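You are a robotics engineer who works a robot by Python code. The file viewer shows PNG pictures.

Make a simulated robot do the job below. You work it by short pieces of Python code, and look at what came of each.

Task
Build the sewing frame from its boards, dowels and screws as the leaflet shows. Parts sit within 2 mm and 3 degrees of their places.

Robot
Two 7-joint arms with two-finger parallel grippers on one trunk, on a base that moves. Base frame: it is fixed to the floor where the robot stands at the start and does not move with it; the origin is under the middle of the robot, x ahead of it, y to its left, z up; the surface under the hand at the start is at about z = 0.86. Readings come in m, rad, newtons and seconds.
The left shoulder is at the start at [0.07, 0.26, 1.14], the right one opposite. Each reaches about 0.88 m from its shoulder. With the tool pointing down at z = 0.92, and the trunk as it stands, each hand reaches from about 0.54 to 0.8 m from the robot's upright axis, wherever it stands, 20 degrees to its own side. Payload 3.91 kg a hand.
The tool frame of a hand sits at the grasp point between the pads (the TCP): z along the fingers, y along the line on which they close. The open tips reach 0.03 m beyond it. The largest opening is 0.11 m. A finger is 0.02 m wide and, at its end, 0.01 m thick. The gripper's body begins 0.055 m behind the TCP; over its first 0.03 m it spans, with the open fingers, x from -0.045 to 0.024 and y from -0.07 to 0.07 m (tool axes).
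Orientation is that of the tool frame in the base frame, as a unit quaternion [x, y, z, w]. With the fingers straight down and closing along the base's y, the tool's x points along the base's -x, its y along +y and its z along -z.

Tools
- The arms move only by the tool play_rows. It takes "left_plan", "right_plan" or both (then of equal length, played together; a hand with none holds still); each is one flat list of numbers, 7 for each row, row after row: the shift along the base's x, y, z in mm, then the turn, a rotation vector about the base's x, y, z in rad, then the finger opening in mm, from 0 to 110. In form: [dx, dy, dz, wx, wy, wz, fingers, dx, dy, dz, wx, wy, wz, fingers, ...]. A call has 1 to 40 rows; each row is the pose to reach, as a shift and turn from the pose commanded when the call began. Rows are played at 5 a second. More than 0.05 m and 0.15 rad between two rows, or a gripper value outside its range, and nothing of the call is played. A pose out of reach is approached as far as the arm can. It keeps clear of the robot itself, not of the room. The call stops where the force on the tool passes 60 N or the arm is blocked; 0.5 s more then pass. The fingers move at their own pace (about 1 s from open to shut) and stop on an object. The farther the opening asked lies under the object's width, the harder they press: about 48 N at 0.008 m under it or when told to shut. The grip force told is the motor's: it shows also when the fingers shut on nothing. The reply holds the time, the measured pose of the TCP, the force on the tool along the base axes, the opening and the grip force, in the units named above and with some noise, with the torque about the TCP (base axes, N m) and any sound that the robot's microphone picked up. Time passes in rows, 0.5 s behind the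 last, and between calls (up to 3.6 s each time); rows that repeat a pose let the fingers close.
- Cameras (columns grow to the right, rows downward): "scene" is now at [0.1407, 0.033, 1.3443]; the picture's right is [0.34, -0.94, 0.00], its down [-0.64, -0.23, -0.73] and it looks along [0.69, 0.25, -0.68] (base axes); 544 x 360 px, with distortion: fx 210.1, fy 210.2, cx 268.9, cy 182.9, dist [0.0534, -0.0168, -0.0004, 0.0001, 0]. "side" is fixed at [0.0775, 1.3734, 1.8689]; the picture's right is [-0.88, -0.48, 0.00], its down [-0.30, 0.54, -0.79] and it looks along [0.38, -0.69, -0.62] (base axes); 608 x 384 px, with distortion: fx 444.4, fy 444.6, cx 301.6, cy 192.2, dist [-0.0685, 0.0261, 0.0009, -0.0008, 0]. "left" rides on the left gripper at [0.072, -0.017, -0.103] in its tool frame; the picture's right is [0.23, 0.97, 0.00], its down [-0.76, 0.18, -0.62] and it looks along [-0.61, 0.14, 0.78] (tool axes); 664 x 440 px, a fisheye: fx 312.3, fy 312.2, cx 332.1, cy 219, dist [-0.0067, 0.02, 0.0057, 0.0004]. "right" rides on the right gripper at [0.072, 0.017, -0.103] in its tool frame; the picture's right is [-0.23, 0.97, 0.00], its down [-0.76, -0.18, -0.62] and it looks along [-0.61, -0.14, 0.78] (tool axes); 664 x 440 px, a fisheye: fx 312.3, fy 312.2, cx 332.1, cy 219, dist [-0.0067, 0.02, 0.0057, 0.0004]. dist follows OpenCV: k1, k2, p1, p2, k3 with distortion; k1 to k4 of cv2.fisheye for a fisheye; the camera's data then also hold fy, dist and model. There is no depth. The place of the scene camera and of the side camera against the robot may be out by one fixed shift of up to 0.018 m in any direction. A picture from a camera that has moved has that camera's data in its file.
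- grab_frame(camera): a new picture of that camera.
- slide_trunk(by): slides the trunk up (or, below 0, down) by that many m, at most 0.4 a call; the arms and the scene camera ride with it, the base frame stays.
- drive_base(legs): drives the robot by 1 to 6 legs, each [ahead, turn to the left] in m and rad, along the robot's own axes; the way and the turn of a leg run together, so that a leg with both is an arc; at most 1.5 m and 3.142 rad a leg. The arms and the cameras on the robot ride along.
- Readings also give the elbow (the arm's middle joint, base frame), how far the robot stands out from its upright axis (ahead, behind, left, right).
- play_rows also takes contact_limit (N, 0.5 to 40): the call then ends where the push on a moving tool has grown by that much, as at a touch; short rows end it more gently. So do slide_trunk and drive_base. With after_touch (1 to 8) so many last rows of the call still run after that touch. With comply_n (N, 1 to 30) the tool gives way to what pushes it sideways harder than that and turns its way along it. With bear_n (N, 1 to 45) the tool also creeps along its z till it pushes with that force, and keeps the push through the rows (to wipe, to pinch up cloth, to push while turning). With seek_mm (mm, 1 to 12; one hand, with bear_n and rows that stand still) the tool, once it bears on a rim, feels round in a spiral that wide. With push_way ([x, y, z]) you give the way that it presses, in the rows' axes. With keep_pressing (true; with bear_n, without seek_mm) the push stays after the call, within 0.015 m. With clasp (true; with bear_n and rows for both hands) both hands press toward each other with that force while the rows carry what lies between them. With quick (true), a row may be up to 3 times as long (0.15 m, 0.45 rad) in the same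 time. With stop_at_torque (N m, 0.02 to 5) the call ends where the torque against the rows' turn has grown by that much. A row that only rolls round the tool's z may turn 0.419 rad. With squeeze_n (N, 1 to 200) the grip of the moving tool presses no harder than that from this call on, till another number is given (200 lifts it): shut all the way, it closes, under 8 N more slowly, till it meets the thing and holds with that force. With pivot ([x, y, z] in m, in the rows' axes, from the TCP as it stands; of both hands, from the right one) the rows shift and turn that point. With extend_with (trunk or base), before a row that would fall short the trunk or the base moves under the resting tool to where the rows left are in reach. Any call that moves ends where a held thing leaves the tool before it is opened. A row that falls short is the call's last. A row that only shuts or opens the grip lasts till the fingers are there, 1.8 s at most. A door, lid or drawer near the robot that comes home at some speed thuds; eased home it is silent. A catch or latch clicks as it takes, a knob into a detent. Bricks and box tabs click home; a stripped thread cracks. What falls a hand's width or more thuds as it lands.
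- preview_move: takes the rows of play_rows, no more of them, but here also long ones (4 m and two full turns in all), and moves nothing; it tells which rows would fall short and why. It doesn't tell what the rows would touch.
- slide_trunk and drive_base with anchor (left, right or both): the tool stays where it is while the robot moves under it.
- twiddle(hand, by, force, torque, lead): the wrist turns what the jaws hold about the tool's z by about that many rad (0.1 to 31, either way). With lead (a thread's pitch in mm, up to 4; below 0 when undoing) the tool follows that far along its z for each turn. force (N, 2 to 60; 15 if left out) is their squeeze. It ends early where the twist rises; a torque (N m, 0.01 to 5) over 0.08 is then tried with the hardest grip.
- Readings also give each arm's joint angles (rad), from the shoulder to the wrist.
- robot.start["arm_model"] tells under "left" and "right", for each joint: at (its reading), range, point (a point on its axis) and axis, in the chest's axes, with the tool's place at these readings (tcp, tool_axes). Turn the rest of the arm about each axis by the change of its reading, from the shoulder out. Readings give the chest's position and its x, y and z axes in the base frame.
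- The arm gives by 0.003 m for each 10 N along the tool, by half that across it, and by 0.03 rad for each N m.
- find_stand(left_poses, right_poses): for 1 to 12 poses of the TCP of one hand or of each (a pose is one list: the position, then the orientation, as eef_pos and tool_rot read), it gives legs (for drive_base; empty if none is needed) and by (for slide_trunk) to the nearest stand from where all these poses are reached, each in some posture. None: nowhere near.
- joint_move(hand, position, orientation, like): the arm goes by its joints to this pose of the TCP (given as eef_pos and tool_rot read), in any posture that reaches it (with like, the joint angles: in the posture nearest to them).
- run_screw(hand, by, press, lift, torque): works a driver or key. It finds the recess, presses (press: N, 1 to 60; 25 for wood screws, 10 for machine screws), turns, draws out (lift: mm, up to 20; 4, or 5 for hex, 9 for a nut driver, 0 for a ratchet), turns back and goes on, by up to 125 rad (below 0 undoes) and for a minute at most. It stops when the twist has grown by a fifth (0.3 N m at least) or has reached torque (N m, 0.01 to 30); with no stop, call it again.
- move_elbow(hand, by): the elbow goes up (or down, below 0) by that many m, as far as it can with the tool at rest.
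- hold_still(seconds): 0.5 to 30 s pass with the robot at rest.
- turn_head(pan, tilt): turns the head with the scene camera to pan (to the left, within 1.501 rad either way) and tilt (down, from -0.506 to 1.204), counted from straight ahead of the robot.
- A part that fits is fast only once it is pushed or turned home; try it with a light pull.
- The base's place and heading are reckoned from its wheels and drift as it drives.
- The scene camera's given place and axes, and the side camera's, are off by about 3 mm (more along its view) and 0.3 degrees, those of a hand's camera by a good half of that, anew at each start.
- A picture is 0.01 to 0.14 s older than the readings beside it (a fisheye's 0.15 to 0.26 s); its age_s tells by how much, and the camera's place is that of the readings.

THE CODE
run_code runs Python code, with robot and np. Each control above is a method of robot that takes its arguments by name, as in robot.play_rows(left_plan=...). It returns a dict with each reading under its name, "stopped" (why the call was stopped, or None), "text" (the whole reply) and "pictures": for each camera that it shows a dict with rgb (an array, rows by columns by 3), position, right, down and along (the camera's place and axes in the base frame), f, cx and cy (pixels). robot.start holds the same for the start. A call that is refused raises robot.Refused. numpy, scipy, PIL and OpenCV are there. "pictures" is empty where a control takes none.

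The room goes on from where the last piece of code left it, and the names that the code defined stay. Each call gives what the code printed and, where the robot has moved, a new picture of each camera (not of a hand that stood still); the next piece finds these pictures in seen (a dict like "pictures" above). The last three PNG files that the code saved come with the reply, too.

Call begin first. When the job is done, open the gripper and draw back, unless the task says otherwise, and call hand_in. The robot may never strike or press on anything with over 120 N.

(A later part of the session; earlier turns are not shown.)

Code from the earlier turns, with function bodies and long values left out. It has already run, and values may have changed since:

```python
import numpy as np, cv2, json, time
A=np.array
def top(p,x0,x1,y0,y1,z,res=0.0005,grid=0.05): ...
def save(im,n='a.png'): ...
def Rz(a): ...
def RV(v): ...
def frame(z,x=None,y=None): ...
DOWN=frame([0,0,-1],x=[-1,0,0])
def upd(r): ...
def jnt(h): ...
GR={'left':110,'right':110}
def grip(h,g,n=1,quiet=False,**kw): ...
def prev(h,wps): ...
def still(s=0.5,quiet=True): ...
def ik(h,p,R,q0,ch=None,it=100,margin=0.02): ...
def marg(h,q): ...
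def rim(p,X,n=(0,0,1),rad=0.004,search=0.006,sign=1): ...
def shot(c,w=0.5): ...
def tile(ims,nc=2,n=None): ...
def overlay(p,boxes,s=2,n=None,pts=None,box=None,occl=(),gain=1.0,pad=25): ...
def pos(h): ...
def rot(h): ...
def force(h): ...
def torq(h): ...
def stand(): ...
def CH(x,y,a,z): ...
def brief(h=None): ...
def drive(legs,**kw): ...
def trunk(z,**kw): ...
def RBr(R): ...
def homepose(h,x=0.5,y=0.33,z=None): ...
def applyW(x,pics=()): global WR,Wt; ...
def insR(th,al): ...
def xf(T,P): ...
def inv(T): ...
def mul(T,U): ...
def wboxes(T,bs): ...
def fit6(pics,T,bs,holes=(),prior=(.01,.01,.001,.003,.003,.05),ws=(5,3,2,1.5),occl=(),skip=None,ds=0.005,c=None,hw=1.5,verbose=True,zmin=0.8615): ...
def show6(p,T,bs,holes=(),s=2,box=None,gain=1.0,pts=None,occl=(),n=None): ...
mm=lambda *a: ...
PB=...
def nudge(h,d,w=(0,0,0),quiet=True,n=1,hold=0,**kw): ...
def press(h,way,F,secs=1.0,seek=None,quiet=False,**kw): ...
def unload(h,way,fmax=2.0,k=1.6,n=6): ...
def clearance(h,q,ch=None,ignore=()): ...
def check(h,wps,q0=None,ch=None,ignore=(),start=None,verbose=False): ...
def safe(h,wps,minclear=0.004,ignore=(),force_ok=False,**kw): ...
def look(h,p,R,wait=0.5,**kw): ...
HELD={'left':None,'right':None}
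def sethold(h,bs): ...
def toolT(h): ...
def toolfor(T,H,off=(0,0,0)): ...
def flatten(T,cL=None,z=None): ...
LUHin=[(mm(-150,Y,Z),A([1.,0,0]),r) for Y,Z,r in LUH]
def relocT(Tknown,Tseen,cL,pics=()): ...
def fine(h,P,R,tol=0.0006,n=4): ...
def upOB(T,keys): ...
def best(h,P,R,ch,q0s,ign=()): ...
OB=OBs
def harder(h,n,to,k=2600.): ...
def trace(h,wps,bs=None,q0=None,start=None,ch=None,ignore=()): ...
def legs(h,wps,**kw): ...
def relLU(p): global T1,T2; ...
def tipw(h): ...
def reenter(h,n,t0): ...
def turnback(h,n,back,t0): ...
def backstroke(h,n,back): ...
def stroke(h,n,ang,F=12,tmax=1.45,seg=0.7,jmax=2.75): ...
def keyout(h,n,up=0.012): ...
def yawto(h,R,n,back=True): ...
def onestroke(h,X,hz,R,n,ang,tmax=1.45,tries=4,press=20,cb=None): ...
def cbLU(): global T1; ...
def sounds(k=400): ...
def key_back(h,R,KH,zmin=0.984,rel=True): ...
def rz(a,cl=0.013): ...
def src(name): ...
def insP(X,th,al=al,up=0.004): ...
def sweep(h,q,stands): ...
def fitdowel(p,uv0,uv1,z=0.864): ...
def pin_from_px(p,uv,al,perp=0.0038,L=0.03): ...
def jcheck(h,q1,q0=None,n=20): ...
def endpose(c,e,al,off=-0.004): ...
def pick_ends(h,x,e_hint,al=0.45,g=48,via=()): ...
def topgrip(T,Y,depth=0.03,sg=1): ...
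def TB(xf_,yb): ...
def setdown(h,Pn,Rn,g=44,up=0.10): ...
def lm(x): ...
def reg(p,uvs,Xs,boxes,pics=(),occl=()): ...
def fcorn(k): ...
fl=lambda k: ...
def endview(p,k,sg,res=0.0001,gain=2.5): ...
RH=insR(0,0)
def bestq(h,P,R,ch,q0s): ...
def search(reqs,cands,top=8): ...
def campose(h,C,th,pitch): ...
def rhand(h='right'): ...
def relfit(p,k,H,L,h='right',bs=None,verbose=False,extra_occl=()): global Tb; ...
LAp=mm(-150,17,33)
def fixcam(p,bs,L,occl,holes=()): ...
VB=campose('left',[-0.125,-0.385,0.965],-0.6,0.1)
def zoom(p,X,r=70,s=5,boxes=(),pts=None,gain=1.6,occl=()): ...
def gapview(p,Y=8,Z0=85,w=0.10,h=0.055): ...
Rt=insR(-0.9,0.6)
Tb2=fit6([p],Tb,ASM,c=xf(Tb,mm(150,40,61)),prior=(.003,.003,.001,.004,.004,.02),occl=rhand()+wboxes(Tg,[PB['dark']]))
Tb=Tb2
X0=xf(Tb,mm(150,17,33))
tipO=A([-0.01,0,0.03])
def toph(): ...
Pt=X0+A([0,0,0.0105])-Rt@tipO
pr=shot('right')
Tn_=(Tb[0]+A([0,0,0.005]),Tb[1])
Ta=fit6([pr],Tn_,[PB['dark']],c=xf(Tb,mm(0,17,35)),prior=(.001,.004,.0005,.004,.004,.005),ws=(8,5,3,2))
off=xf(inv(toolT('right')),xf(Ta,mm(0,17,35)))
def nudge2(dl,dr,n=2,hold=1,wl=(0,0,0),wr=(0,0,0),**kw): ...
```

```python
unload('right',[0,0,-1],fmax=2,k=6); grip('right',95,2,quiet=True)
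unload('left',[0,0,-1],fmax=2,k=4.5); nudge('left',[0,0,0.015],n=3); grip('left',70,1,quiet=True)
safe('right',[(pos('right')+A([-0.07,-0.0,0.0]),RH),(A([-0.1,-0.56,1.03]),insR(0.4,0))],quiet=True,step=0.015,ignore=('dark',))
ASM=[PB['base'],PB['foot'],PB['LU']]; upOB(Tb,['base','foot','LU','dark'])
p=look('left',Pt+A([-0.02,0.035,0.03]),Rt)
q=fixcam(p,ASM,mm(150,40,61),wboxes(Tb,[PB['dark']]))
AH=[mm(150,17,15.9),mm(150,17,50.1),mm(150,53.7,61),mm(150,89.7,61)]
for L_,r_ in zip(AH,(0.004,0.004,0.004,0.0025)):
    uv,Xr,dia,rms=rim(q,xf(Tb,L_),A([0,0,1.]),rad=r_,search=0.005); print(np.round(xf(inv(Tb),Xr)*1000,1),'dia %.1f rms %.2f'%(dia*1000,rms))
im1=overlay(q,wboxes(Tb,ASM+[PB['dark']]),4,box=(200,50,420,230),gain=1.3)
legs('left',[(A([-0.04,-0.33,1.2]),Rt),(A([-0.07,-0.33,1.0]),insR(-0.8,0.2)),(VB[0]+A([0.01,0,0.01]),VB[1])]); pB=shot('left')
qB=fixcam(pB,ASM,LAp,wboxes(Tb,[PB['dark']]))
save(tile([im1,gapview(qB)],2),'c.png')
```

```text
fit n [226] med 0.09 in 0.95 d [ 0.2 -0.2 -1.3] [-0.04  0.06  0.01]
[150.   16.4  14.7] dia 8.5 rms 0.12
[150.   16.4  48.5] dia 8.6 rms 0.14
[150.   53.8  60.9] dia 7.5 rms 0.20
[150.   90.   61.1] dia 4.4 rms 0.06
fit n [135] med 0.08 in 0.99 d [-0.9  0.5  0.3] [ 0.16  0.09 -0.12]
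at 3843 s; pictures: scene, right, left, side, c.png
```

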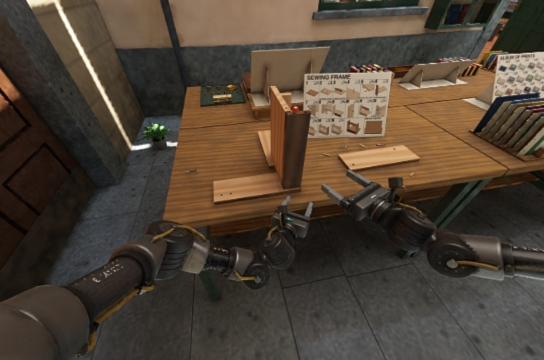

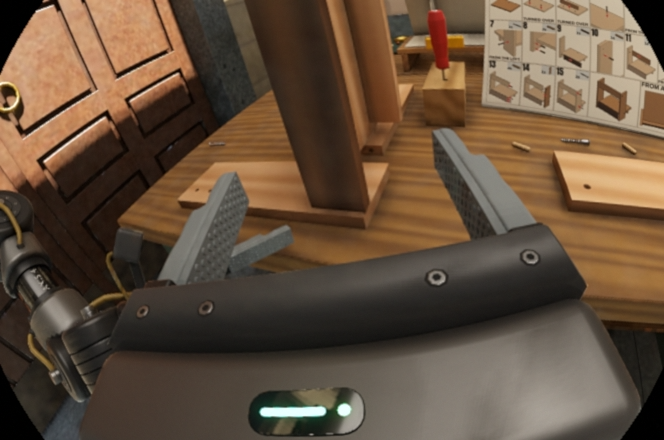

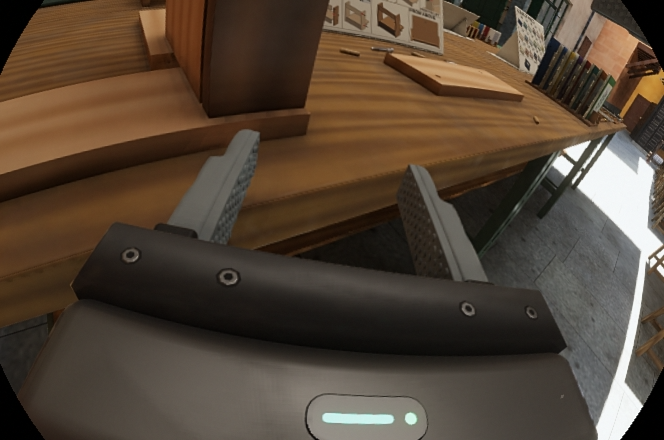

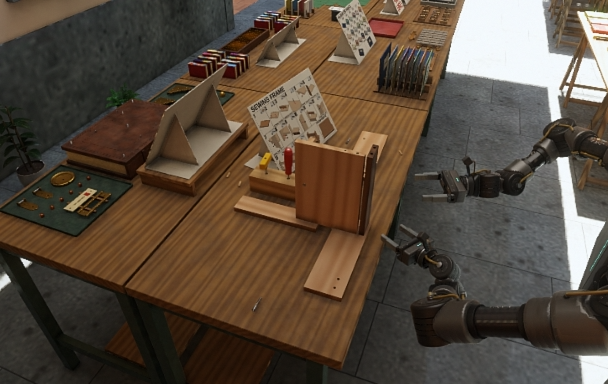

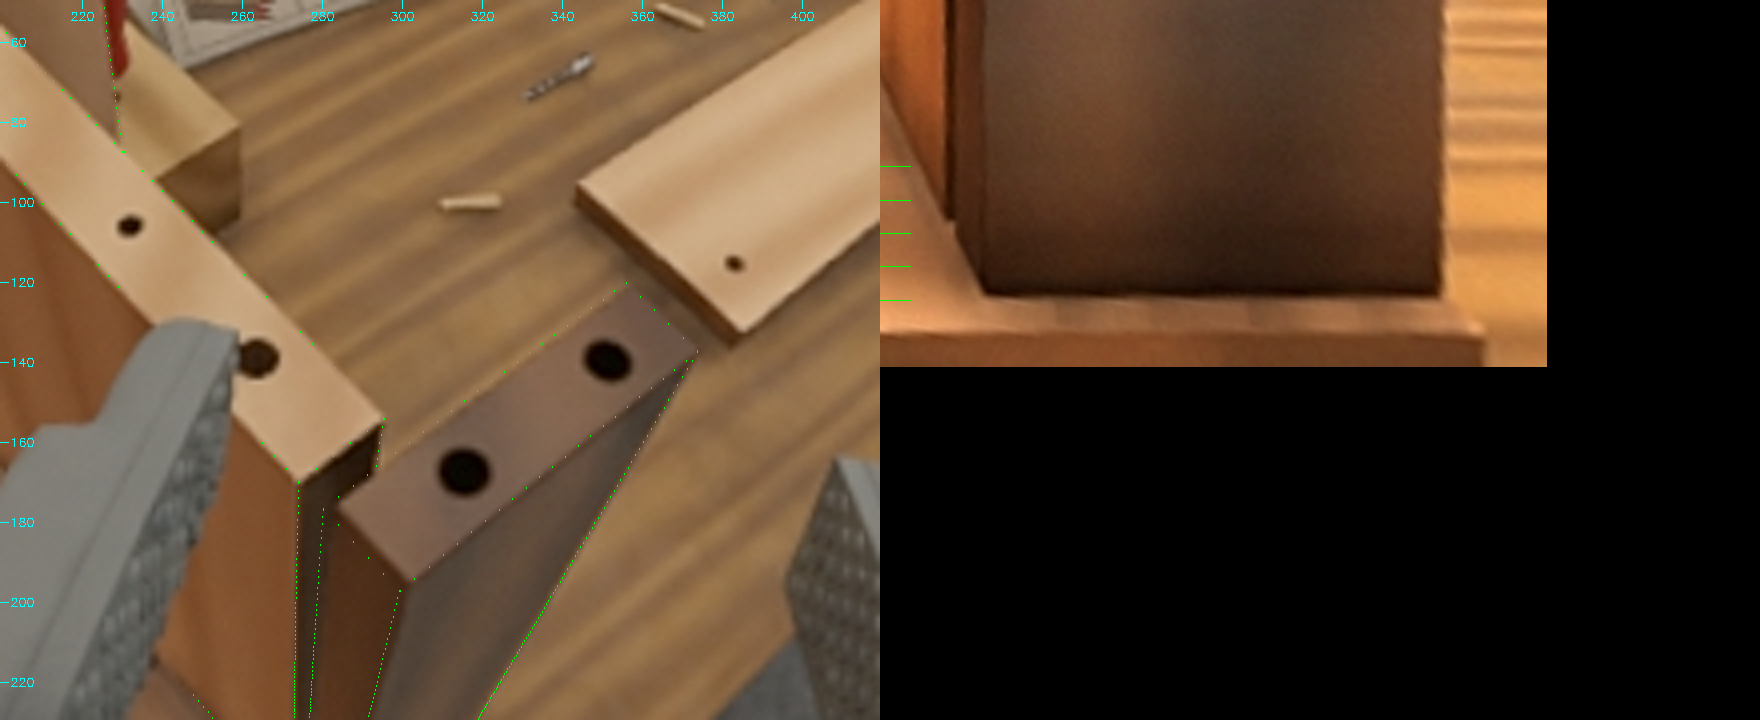

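```python
VC=campose('left',[-0.135,-0.36,0.886],-0.7,0.0); print(VC[0]); print(check('left',[VC]),prev('left',[VC]))
safe('left',[(VC[0]+A([-0.015,0,0.06]),VC[1]),VC],quiet=True,step=0.015); pC=shot('left')
qC=fixcam(pC,ASM,LAp,wboxes(Tb,[PB['dark']])); print(qC['position'])
save(tile([gapview(qC),zoom(qC,xf(Tb,LAp),r=60,s=7,gain=2.0)],2),'c.png')
```

```text
[-0.0672 -0.4394  0.814 ]
{'clear': 0.055, 'part': 'body', 'what': 'table', 'err': 0.0, 'elbow': 0.968, 'q': array([ 0.77,  0.06, -2.06,  1.03,  1.12, -0.52, -2.08]), 'tight': []} every row is in reach
fit n [12] med 0.12 in 0.83 d [ 0.3  0.4 -0.2] [0.01 0.01 0.01]
[-0.1338 -0.3617  0.8824]
at 3845 s; pictures: scene, left, side, c.png
```

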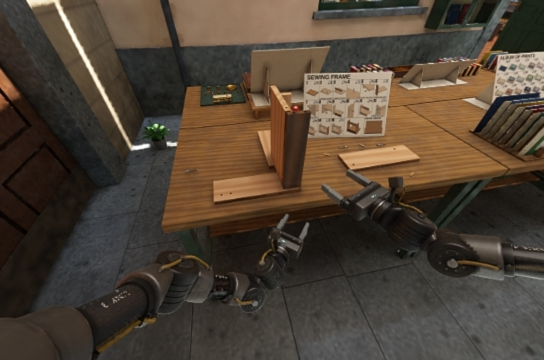

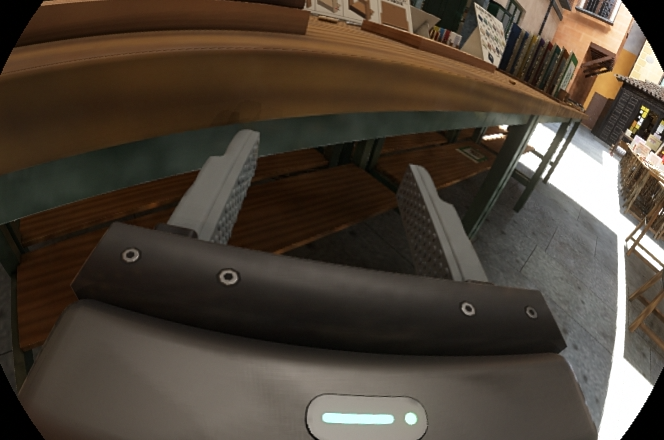

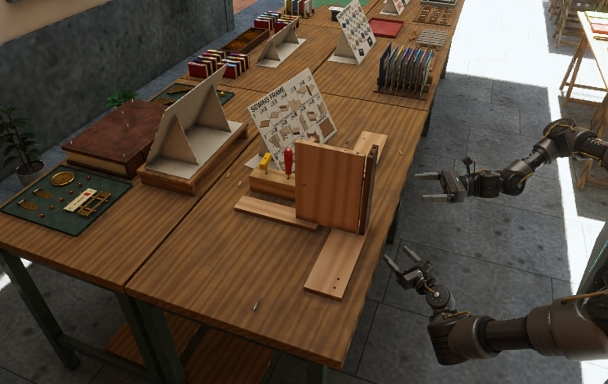

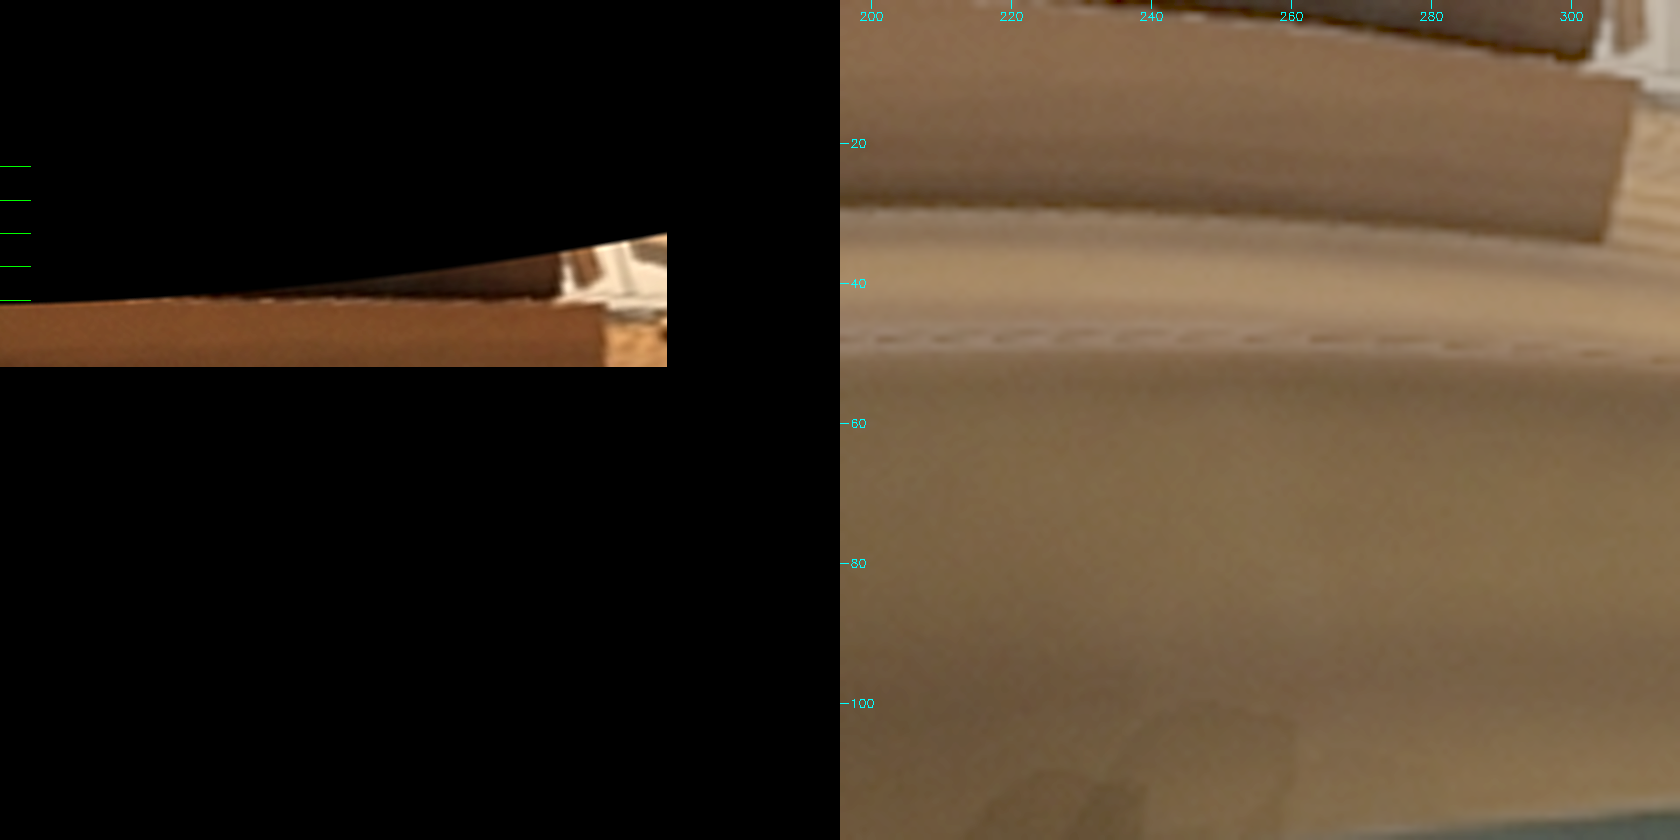

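```python
VC=campose('left',[-0.155,-0.36,0.883],-0.7,-0.2); print(VC[0]); print(check('left',[VC]),prev('left',[VC]))
safe('left',[VC],quiet=True,step=0.01); pC=shot('left')
qC=fixcam(pC,ASM,LAp,wboxes(Tb,[PB['dark']])); print(qC['position'])
save(tile([zoom(qC,xf(Tb,LAp),r=65,s=8,gain=2.0)],1),'c.png')
```

```text
[-0.0778 -0.4472  0.8329]
{'clear': 0.067, 'part': 'body', 'what': 'table', 'err': 0.0, 'elbow': 0.946, 'q': array([ 0.68, -0.03, -2.02,  0.82,  1.27, -0.34, -2.09]), 'tight': []} every row is in reach
fit n [177] med 0.18 in 0.90 d [0.1 0.7 0.1] [ 0.2   1.08 -0.07]
[-0.1539 -0.3626  0.8768]
at 3847 s; pictures: scene, left, side, c.png
```

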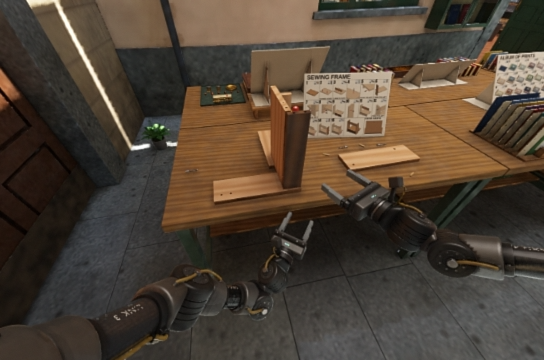

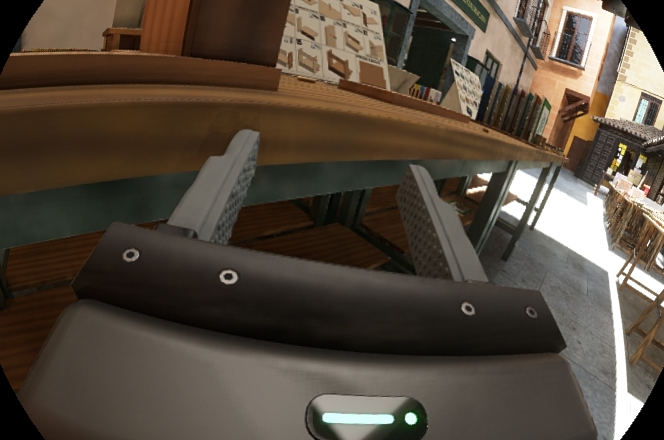

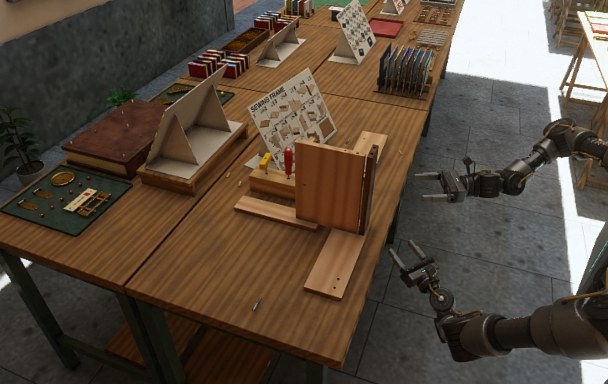

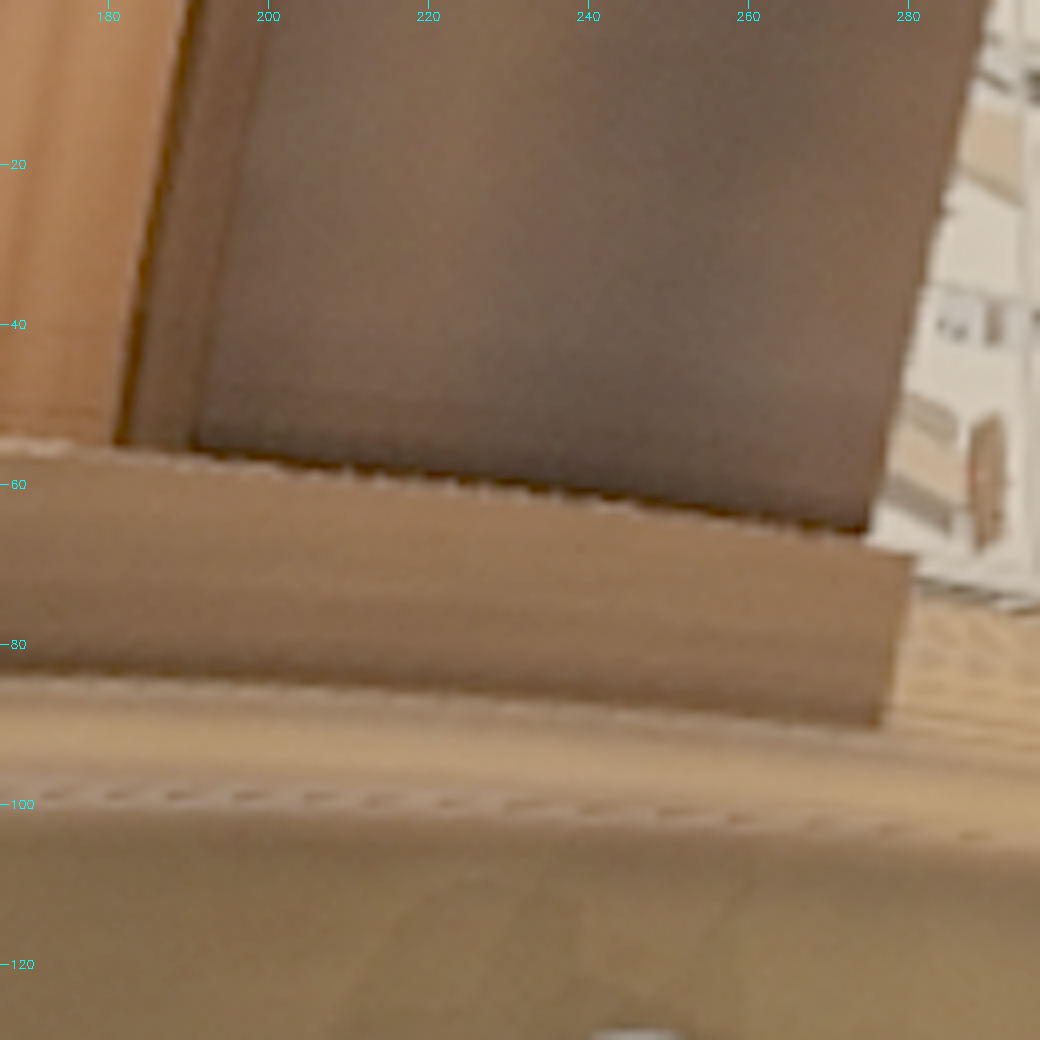

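```python
PB['dark']=(mm(0,17,34.6),np.eye(3),mm(150,8.8,34.4)); ASM=[PB['base'],PB['foot'],PB['LU'],PB['dark']]; KEYS=['base','foot','LU','dark']; upOB(Tb,KEYS)
legs('left',[(A([-0.12,-0.36,0.95]),insR(-0.8,0.2)),(A([-0.10,-0.22,1.05]),insR(-0.9,0.8)),(A([-0.12,-0.12,1.12]),Rz(-0.9-np.pi)@DOWN)])
legs('right',[(A([-0.14,-0.56,1.06]),insR(0.8,0.2)),(A([-0.16,-0.58,1.09]),insR(0.8,0.9)),(A([-0.20,-0.62,1.12]),Rz(np.pi+0.6)@DOWN)])
def travel(z=None,yl=None,yr=None):
    s=stand(); z=s[3]-0.1 if z is None else z
    for h,yy in (('left',yl),('right',yr)):
        Ph,_=homepose(h,0.45,0.33,z); R_=RBr(Rz(np.pi if yy is None else yy)@DOWN)
        safe(h,[(Ph,R_)],quiet=True); brief(h)
travel()
trunk(1.41)
s0=stand(); drive([[0,-s0[2]],[0.38,0]]); upd(robot.turn_head(pan=0.0,tilt=0.85))
p=shot('right'); save(show6(p,Tb,ASM,s=2,box=(0,0,664,300)),'c.png')
```

```text
(elbow [-0.15  0.14  1.35] model [-0.15  0.11  1.39] [] )
left p [-0.0991 -0.0523  1.1448] z [ 0.     0.002 -1.   ] x [ 0.955 -0.298 -0.   ] gap 0.07 0.0 F [-0.1 -0.4 -0.3] T [ 0.01 -0.01  0.03] j [ 2.41  0.75 -2.24  2.08 -1.25  0.48 -0.37]
right p [-0.2939 -0.6823  1.1446] z [ 0.004 -0.001 -1.   ] x [ 0.956 -0.294  0.004] gap 0.0954 0.0 F [-0.7 -0.   0.3] T [ 0.01 -0.   -0.02] j [ 2.38  0.77 -2.17  2.08 -1.3   0.48 -0.38]
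stand [-0.6259 -0.2365 -0.3002  1.4098] None
stand [-0.2495 -0.229   0.0094  1.4104] None
at 3870 s; pictures: scene, right, left, side, c.png
```

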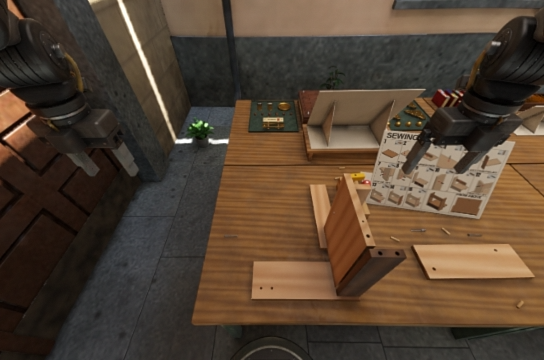

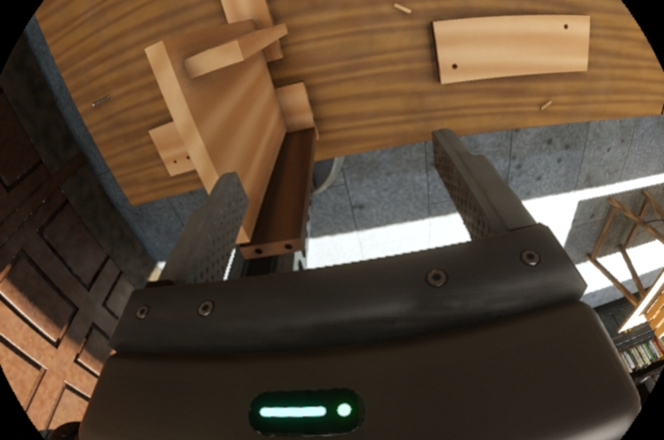

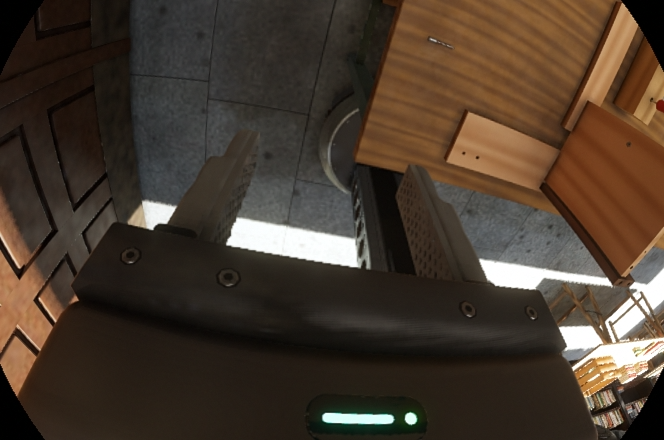

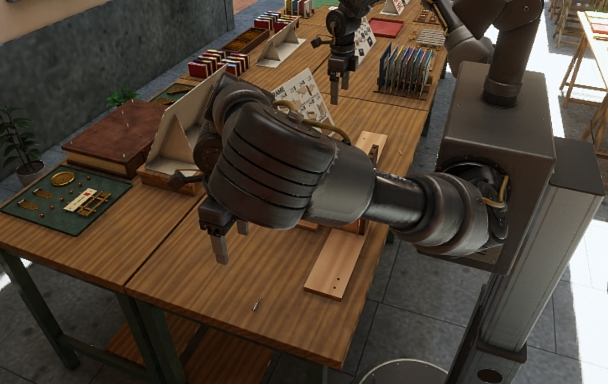

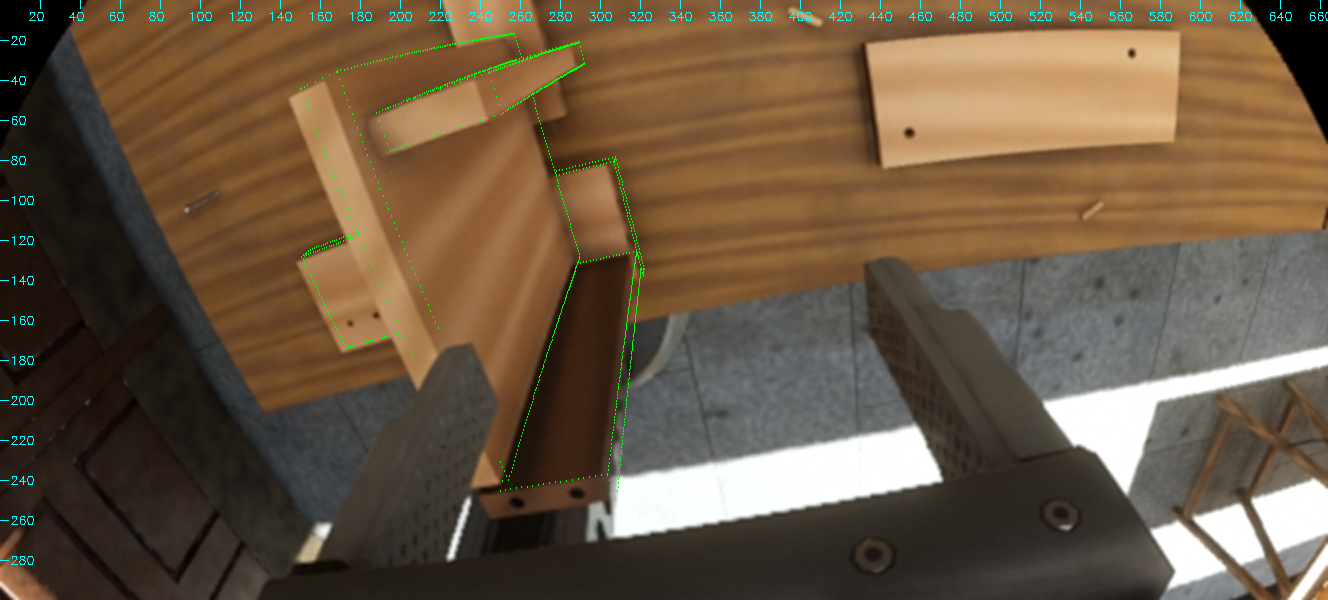

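```python
reg(p,[(145,49),(246,259.5),(171,175),(149,130.5)],[xf(Tb,mm(*L_)) for L_ in [(150,242,70),(150,8,69),(-150,0,330),(-150,112,330)]],wboxes(Tb,ASM))
save(show6(p,Tb,ASM,s=2,box=(100,0,500,300)),'c.png')
Rd=Rz(np.pi)@DOWN; s0=stand()
for a,cz in ((0,1.33),(-0.3,1.33),(-0.5,1.33),(-0.5,1.38)):
    ch=CH(s0[0],s0[1],a,cz); print(a,cz)
    for P in ([0.43,-0.44,0.892],[0.44,-0.33,0.892],[0.36,-0.25,0.892]): print('  ',best('left',A(P),Rd,ch,[A(jnt('left')),A([1.5,0.5,-2.0,1.3,-1.0,0.1,-0.3])],('bar',)))
```

```text
coarse [-3.3  5.7  0. ] 0.27
n [556] med 0.29 in 0.75
[0.0002 0.0002 0.002 ]
stand [-0.2493 -0.233   0.0027  1.4102]
0 1.33
   [ 1.45 -0.38 -2.44  0.74 -0.87  0.59 -0.15] e0.192 m0.02 elb 1.26 cl 0.079 body table
   [ 1.43 -0.38 -2.55  0.55 -0.66  0.6  -0.21] e0.085 m0.02 elb 1.26 cl 0.091 body table
   [ 1.42 -0.38 -2.53  0.58 -0.84  0.61 -0.3 ] e0.000 m0.02 elb 1.25 cl 0.087 body table
-0.3 1.33
   [ 1.33 -0.37 -2.55  0.24 -0.84  0.82 -0.15] e0.078 m0.02 elb 1.22 cl 0.002 forearm base
   [ 1.31 -0.26 -2.55  0.19 -0.94  0.79 -0.41] e0.020 m0.02 elb 1.21 cl 0.079 forearm base
   [ 1.45  0.21 -2.04  1.17 -1.06  0.07 -0.26] e0.000 m0.40 elb 1.27 cl 0.087 body table
-0.5 1.33
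   [ 1.3  -0.21 -2.55  0.17 -0.94  0.81 -0.25] e0.021 m0.02 elb 1.21 cl -0.006 forearm base
   [ 1.42  0.18 -2.11  0.73 -1.05  0.3  -0.4 ] e0.000 m0.41 elb 1.26 cl 0.087 body table
   [ 1.45  0.53 -2.02  1.46 -1.05 -0.05 -0.13] e0.000 m0.41 elb 1.28 cl 0.087 body table
-0.5 1.38
   [ 1.23 -0.2  -2.55  0.17 -0.83  0.77 -0.18] e0.041 m0.02 elb 1.23 cl -0.005 forearm base
   [ 1.29  0.08 -2.21  0.47 -0.98  0.41 -0.46] e0.000 m0.36 elb 1.26 cl 0.087 body table
   [ 1.36  0.49 -2.05  1.34 -0.97 -0.06 -0.19] e0.000 m0.50 elb 1.29 cl 0.087 body table
at 3870 s; pictures: c.png
```

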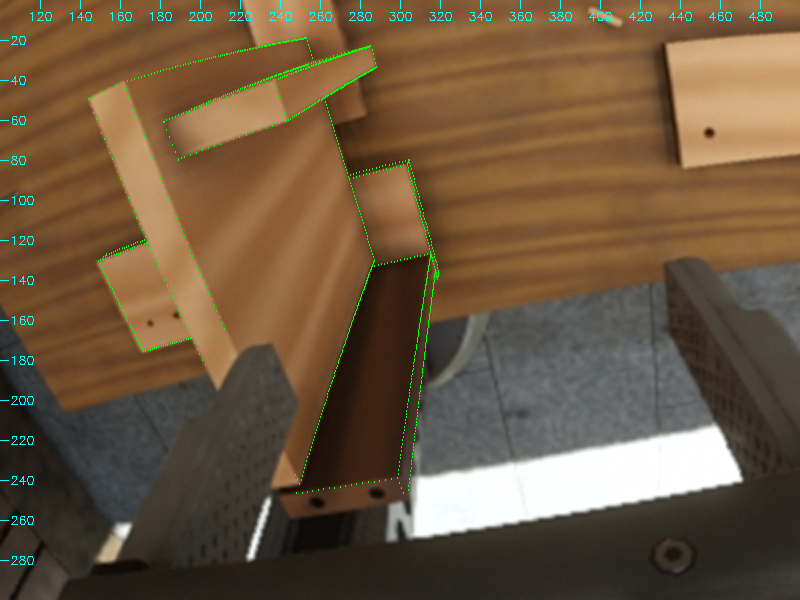

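```python
Tb=flatten(Tb,mm(-150,56,165),0.878)
Pg,Rgp=topgrip(Tb,108); Hh=mul(inv((Pg,Rgp)),Tb)
legs('right',[(Pg+A([0,-0.03,0.10]),Rgp)],g=44)
p=look('right',Pg+A([0,0,0.075]),Rgp)
Ts=fit6([p],Tb,ASM,[],c=Pg,prior=(.004,.004,.001,.004,.004,.02),ws=(6,4,3,2)); relocT(Tb,Ts,mm(150,108,61),[p])
fine('right',Pg+A([0,0,0.07]),Rgp,tol=0.001,n=2)
r=safe('right',[(Pg,Rgp)],step=0.008,contact_limit=4,quiet=True); assert not r['stopped']
fine('right',Pg,Rgp,tol=0.0007,n=2)
grip('right',0,2,quiet=True); still(0.5); brief('right')
for k in KEYS: OB.pop(k,None)
nudge('right',[0,0,0.03],n=8); sethold('right',wboxes(Hh,ASM))
ts=[]
for i in range(4): still(0.5); ts.append(np.r_[force('right'),torq('right')])
ts=np.mean(ts,0); print(np.round(ts,2),'COM Y',108+ts[4]/-ts[2]*1000,'Z',61-ts[3]/-ts[2]*1000)
```

```text
fit n [305] med 0.12 in 0.96 d [ 1.  -0.9  0.6] [-0.07  0.07 -0.08]
stand [-0.2504 -0.2343  0.0041  1.408 ]
right p [ 0.1598 -0.4383  1.1467] z [ 0.004 -0.004 -1.   ] x [ 1.    -0.004  0.004] gap 0.018 47.9 F [-0.7  2.6 -0.4] T [ 0.01 -0.   -0.09] j [ 1.96  0.48 -2.13  2.27 -1.08  0.03  0.13]
[  0.12   0.   -16.8   -0.32  -0.07   0.  ] COM Y 103.8946702537955 Z 80.09401460690536
at 3887 s; pictures: scene, right, side
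```

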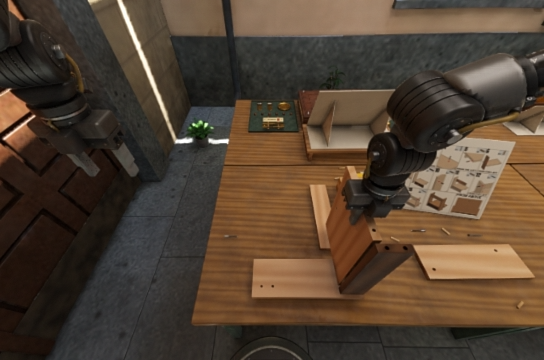

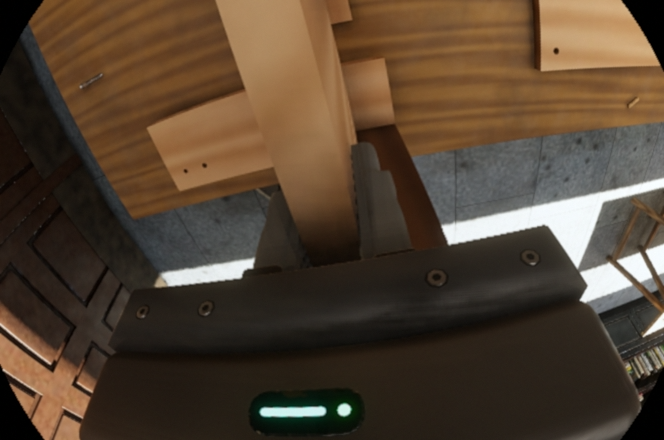

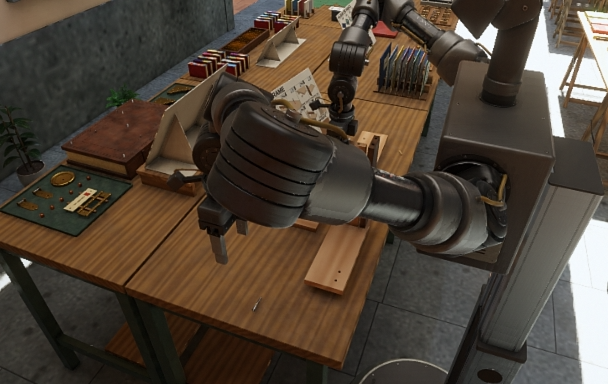

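```python
def tumbleT(T0,ang):
    """T0 left-down; turn about LU's outer bottom edge"""
    c=xf(T0,mm(-168,56,0)); Q=RV(T0[1][:,1]*ang); return (c+Q@(T0[0]-c),Q@T0[1])
def simtumble(yb,s,sg,Y=100,amax=87,verbose=False,xf_=0.05,depth=0.04,q0s=None):
    T0=TB(xf_,yb); G=topgrip(T0,Y,depth,sg); H=mul(inv(G),T0); ch=CH(*s); out=[]
    for q0 in q0s or [A([1.96,0.48,-2.13,2.27,-1.08,0.03,0.13 if sg>0 else 2.9]),A([1.96,0.48,-2.13,2.27,-1.08,0.03,-2.9])]:
        q=q0; mg=9; cl=(9,); err=0
        for a in np.deg2rad(np.linspace(0,amax,13)):
            P,R=toolfor(tumbleT(T0,a),H); q,e=ik('right',P,R,q,ch,60,0.01); err=max(err,e); mg=min(mg,marg('right',q).min())
            c,el=clearance('right',q,ch,('bar',)); cl=min(cl,c)
            if verbose: print(np.round(P,3),np.round(q,2),'%.3f'%e,c)
        out.append((round(err,3),round(mg,2),round(cl[0],3),cl[1:],np.round(q,2)))
    return min(out,key=lambda o:(o[0],-o[1]))
old=HELD['right']; HELD['right']=None
for yb in (-0.25,):
  for s in [(-0.25,-0.23,0,1.41),(-0.25,-0.23,0,1.33),(-0.35,-0.23,0,1.33),(-0.35,-0.3,0,1.33),(-0.3,-0.35,0,1.33),(-0.35,-0.15,0,1.3)]:
    for sg in (1,-1): print(yb,s,sg,simtumble(yb,s,sg))
HELD['right']=old
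```

```text
-0.25 (-0.25, -0.23, 0, 1.41) 1 (0, np.float64(0.26), np.float64(-0.003), ('forearm', 'RU'), array([ 0.66,  0.88, -1.69,  1.15,  0.16,  1.26, -0.85]))
-0.25 (-0.25, -0.23, 0, 1.41) -1 (np.float64(0.08), np.float64(0.01), np.float64(-0.003), ('forearm', 'RU'), array([ 0.58,  0.81, -1.25,  1.  , -0.9 ,  1.24,  1.5 ]))
-0.25 (-0.25, -0.23, 0, 1.33) 1 (0, np.float64(0.18), np.float64(-0.003), ('forearm', 'RU'), array([ 0.87,  1.05, -1.89,  1.46,  0.29,  1.12, -0.7 ]))
-0.25 (-0.25, -0.23, 0, 1.33) -1 (np.float64(0.09), np.float64(0.01), np.float64(-0.004), ('forearm', 'RU'), array([ 0.43,  0.96, -0.88,  1.37, -0.94,  1.04,  1.71]))
-0.25 (-0.35, -0.23, 0, 1.33) 1 (0, np.float64(0.25), np.float64(-0.003), ('forearm', 'RU'), array([ 0.88,  0.86, -1.7 ,  1.1 ,  0.17,  1.29, -0.62]))
-0.25 (-0.35, -0.23, 0, 1.33) -1 (np.float64(0.02), np.float64(0.01), np.float64(-0.004), ('forearm', 'RU'), array([ 0.84,  0.81, -1.36,  1.  , -0.74,  1.29,  1.83]))
-0.25 (-0.35, -0.3, 0, 1.33) 1 (0, np.float64(0.07), np.float64(-0.003), ('forearm', 'RU'), array([ 0.83,  0.81, -1.51,  1.24, -0.18,  1.1 , -0.86]))
-0.25 (-0.35, -0.3, 0, 1.33) -1 (np.float64(0.017), np.float64(0.01), np.float64(-0.004), ('forearm', 'RU'), array([ 0.72,  0.75, -1.13,  1.14, -0.8 ,  1.05,  1.86]))
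-0.25 (-0.3, -0.35, 0, 1.33) 1 (np.float64(0.012), np.float64(0.01), np.float64(-0.003), ('forearm', 'RU'), array([ 0.71,  0.84, -1.39,  1.48, -0.25,  0.89, -0.93]))
-0.25 (-0.3, -0.35, 0, 1.33) -1 (np.float64(0.048), np.float64(0.01), np.float64(-0.004), ('forearm', 'RU'), array([ 0.48,  0.72, -0.83,  1.4 , -0.89,  0.79,  1.86]))
-0.25 (-0.35, -0.15, 0, 1.3) 1 (0, np.float64(0.36), np.float64(-0.003), ('forearm', 'RU'), array([ 0.91,  0.94, -1.65,  1.  ,  0.09,  1.49, -0.63]))
-0.25 (-0.35, -0.15, 0, 1.3) -1 (np.float64(0.02), np.float64(0.01), np.float64(-0.004), ('forearm', 'RU'), array([ 0.97,  0.89, -1.59,  0.91, -0.64,  1.52,  1.89]))
at 3887 s; pictures: none, as the robot has not moved
```

```python
TN=tumbleT(TB(0.05,-0.25),np.pi/2); print(TN)
OBs=dict(OB); upOB(TN,['base','foot','LU','dark','bar'])
Rk=Rz(1.5*np.pi+0.1)@DOWN; Pk=A([0.461,-0.565,0.983])
ql=[A([1.5,0.5,-2.0,1.3,-1.0,0.1,1.0]),A([1.0,1.0,-1.5,1.3,-0.8,0.2,-2.0]),A([0.3,1.4,-0.8,1.3,-0.5,0.2,1.0])]
for s in [(-0.235,-0.45,-0.6,1.41),(-0.235,-0.55,-0.6,1.41),(-0.235,-0.65,-0.6,1.41),(-0.235,-0.6,-0.9,1.41),(-0.235,-0.75,-0.5,1.41),(-0.235,-0.75,-0.5,1.36)]:
    for R_ in (Rk,Rz(np.pi)@Rk): print(s,best('left',Pk,R_,CH(*s),ql,('key','block')))
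Xs=xf(TN,mm(-168,28.3,301.5)); print(Xs)
ql=[A([0.96,0.63,-1.52,1.6,-0.06,0.61,j]) for j in (-2,0,2)]
for s in [(-0.35,-0.1,0,1.35),(-0.45,-0.15,0,1.35),(-0.45,-0.25,0,1.35),(-0.35,-0.25,0,1.35)]:
    print(s,best('left',Xs+A([0,0.15,0]),frame([0,-1,0],x=[0,0,-1]),CH(*s),ql))
    print('    R',best('right',xf(TN,mm(150+30,28,284)),frame([0,1,0],x=[0,0,1]),CH(*s),ql))
    print('    R top',best('right',xf(TN,mm(-60,28,300)),Rz(np.pi/2)@DOWN,CH(*s),[A([2.2,0.5,-2.1,2.0,-1.1,0.3,1.2])],('bar',)))
OB.clear(); OB.update(OBs)
```

```text
(array([ 0.05 , -0.418,  0.86 ]), array([[ 0.,  1.,  0.],
       [-1.,  0.,  0.],
       [ 0.,  0.,  1.]]))
(-0.235, -0.45, -0.6, 1.41) [ 1.42  0.34 -2.    0.86 -1.11  0.2   1.29] e0.000 m0.36 elb 1.34 cl -0.001 body red
(-0.235, -0.45, -0.6, 1.41) [ 1.33  0.35 -1.7   0.75 -1.27 -0.   -2.02] e0.000 m0.20 elb 1.32 cl -0.001 body red
(-0.235, -0.55, -0.6, 1.41) [ 1.44  0.63 -1.98  1.19 -1.08  0.08  1.3 ] e0.000 m0.39 elb 1.36 cl -0.001 body red
(-0.235, -0.55, -0.6, 1.41) [ 1.31  0.65 -1.66  1.13 -1.26 -0.08 -1.97] e0.000 m0.21 elb 1.32 cl -0.001 body red
(-0.235, -0.65, -0.6, 1.41) [ 1.46  0.86 -2.01  1.36 -1.04  0.03  1.22] e0.000 m0.42 elb 1.37 cl -0.001 body red
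(-0.235, -0.65, -0.6, 1.41) [ 1.28  0.89 -1.66  1.31 -1.22 -0.09 -2.03] e0.000 m0.25 elb 1.33 cl -0.001 body red
(-0.235, -0.6, -0.9, 1.41) [ 1.44  1.25 -2.02  1.58 -1.   -0.05  1.33] e0.000 m0.47 elb 1.38 cl -0.001 body red
(-0.235, -0.6, -0.9, 1.41) [ 1.13  1.27 -1.58  1.55 -1.14 -0.12 -1.88] e0.000 m0.32 elb 1.35 cl -0.001 body red
(-0.235, -0.75, -0.5, 1.41) [ 1.47  0.9  -2.05  1.31 -1.01  0.08  1.05] e0.000 m0.45 elb 1.37 cl -0.001 body red
(-0.235, -0.75, -0.5, 1.41) [ 1.3   0.93 -1.7   1.26 -1.19 -0.05 -2.21] e0.000 m0.28 elb 1.34 cl -0.001 body red
(-0.235, -0.75, -0.5, 1.36) [ 1.58  0.94 -2.04  1.39 -1.12  0.09  1.07] e0.000 m0.35 elb 1.35 cl -0.001 body red
(-0.235, -0.75, -0.5, 1.36) [ 1.39  0.97 -1.67  1.34 -1.3  -0.05 -2.17] e0.000 m0.16 elb 1.31 cl -0.001 body red
[ 0.0783 -0.25    1.1615]
(-0.35, -0.1, 0, 1.35) [ 0.75  0.64 -1.03  2.06 -0.44  0.21  1.  ] e0.000 m0.46 elb 1.13 cl 0.194 camera table
    R [ 1.08  1.36 -1.6   1.26 -0.05  1.68 -2.14] e0.000 m0.33 elb 1.30 cl -0.000 held bar
    R top [ 2.16  0.64 -2.14  2.24 -1.14  0.24  1.52] e0.000 m0.27 elb 1.51 cl -0.008 held LU
(-0.45, -0.15, 0, 1.35) [ 0.83  0.61 -0.89  1.7  -0.63  0.5   0.93] e0.000 m0.81 elb 1.15 cl 0.194 camera table
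    R [ 1.18  1.11 -1.59  1.04 -0.12  1.64 -2.1 ] e0.000 m0.37 elb 1.27 cl -0.000 held bar
    R top [ 2.07  0.42 -2.15  1.81 -1.12  0.36  1.34] e0.000 m0.35 elb 1.51 cl -0.008 held LU
(-0.45, -0.25, 0, 1.35) [ 0.82  0.81 -0.87  1.68 -0.64  0.73  0.91] e0.000 m0.83 elb 1.17 cl 0.194 camera table
    R [ 1.22  1.1  -1.77  1.35  0.35  1.31 -1.75] e0.000 m0.70 elb 1.28 cl -0.000 held bar
    R top [ 2.04  0.19 -2.08  1.71 -1.1   0.4   1.49] e0.000 m0.36 elb 1.51 cl -0.008 held LU
(-0.35, -0.25, 0, 1.35) [ 0.69  1.02 -0.97  2.05 -0.36  0.59  1.01] e0.000 m0.46 elb 1.19 cl 0.194 camera table
    R [ 1.    1.35 -1.5   1.72 -0.04  1.19 -2.11] e0.000 m0.79 elb 1.29 cl -0.000 held bar
    R top [ 2.08  0.25 -1.99  2.12 -1.08  0.28  1.83] e0.000 m0.39 elb 1.52 cl -0.008 held LU
at 3887 s; pictures: none, as the robot has not moved
```

```python
Tn=TB(0.05,-0.25); Pn,Rn=toolfor(Tn,Hh); up=A([0,0,0.03])
trace('right',[(Pn+up,Rn)],wboxes(Hh,ASM))
safe('right',[(Pn+up,Rn)],step=0.012)
safe('right',[(Pn+A([0,0,0.008]),Rn)],step=0.006,quiet=True,minclear=0.002); fine('right',Pn+A([0,0,0.008]),Rn,tol=0.001,n=2)
r=nudge('right',[0,0,-0.014],n=12,contact_limit=6)
for i in range(7):
    still(0.5); fz=force('right')[2]; print(np.round((pos('right')-Pn)*1000,1),np.round(force('right'),1),np.round(torq('right'),2))
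    if fz>-2: break
    nudge('right',[0,0,max(-0.002,fz/4000)]+force('right')*A([1,1,0])*0.0002)
```

```text
[ 0.158 -0.189  1.178] [ 1.96 -0.15 -1.92  1.84 -1.08  0.26  0.41] e0.000 m0.23 elb1.54 0.027 held table | self 0.055 wrist
right p [ 0.1577 -0.1875  1.1789] z [ 0.002  0.004 -1.   ] x [1.    0.    0.002] gap 0.018 47.3 F [ -0.   -0.2 -17.7] T [-0.34 -0.14  0.  ] j [ 1.96 -0.14 -1.92  1.84 -1.08  0.26  0.42]
[ 0.4  0.6 -1. ] [  0.1  -0.1 -16. ] [-0.44 -0.08 -0.01]
[-0.8  1.  -0.3] [ 1.9  1.1 -9.8] [-0.52  0.14  0.  ]
[-0.5  1.2 -0.5] [ 1.9  2.2 -3.2] [-0.53  0.22 -0.04]
[-0.6  1.6 -0.6] [ 2.   1.7 -3.1] [-0.55  0.16 -0.05]
[-0.6  1.8 -0.6] [ 2.6  1.2 -0.2] [-0.53  0.21 -0.01]
at 3902 s; pictures: scene, right, side
```

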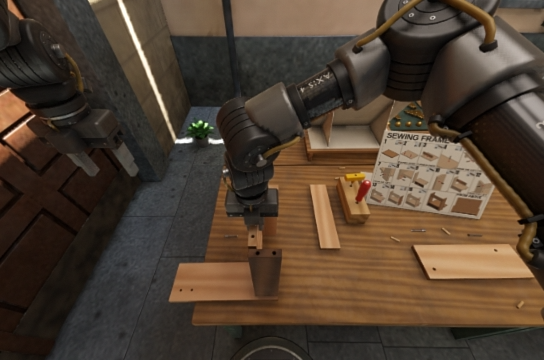

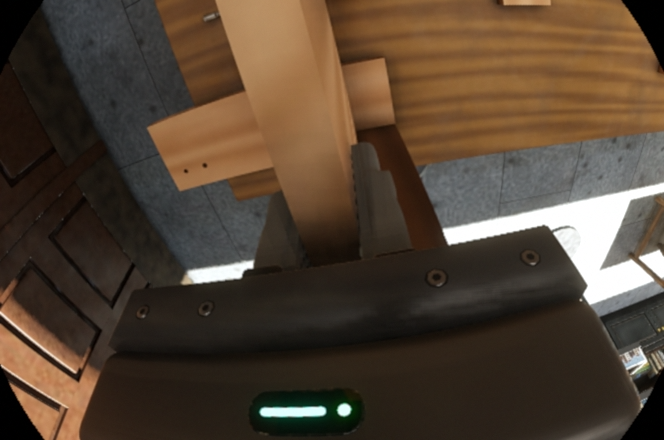

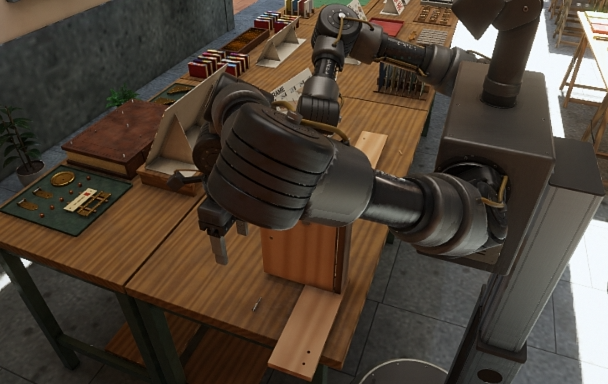

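```python
Tt=toolT('right'); grip('right',44,2,quiet=True); sethold('right',None); nudge('right',[0,0,0.09],n=6)
p=shot('right'); Tb=fit6([p],mul(Tt,Hh),ASM,LUHin[4:],c=xf(Tn,mm(-150,56,100)),prior=(.004,.004,.001,.02,.02,.02)); print(Tb); upOB(Tb,KEYS)
w=[(A([0.16,-0.45,1.24]),Rn),(A([0.12,-0.75,1.1]),Rn),(A([0.06,-0.96,1.0]),Rz(np.pi+0.3)@DOWN)]
trace('right',w); legs('right',w,g=28)
p=shot('right'); save(top(p,-0.02,0.12,-1.06,-0.90,0.864,res=0.0003,grid=0.02),'c.png')
```

```text
fit n [345] med 0.13 in 0.96 d [-1.1 -0.4  1.4] [0.07 0.5  0.28]
(array([ 0.0505, -0.2495,  1.0291]), array([[ 0.0068,  1.    , -0.0069],
       [ 0.0009,  0.0069,  1.    ],
       [ 1.    , -0.0068, -0.0008]]))
[ 0.16 -0.45  1.24] [ 2.14  0.57 -1.99  2.31 -1.19  0.29  0.12] e0.000 m0.21 elb1.58 0.109 body base | self 9.000 
[ 0.12 -0.75  1.1 ] [ 2.04  1.36 -2.32  2.01 -1.27 -0.03 -0.95] e0.000 m0.16 elb1.44 0.193 body dark | self 9.000 
[ 0.06 -0.96  1.  ] [ 1.83  1.46 -2.51  1.3  -0.91  0.2  -1.98] e0.000 m0.06 elb1.40 0.179 body RU | self 9.000
at 3915 s; pictures: scene, right, side, c.png
```

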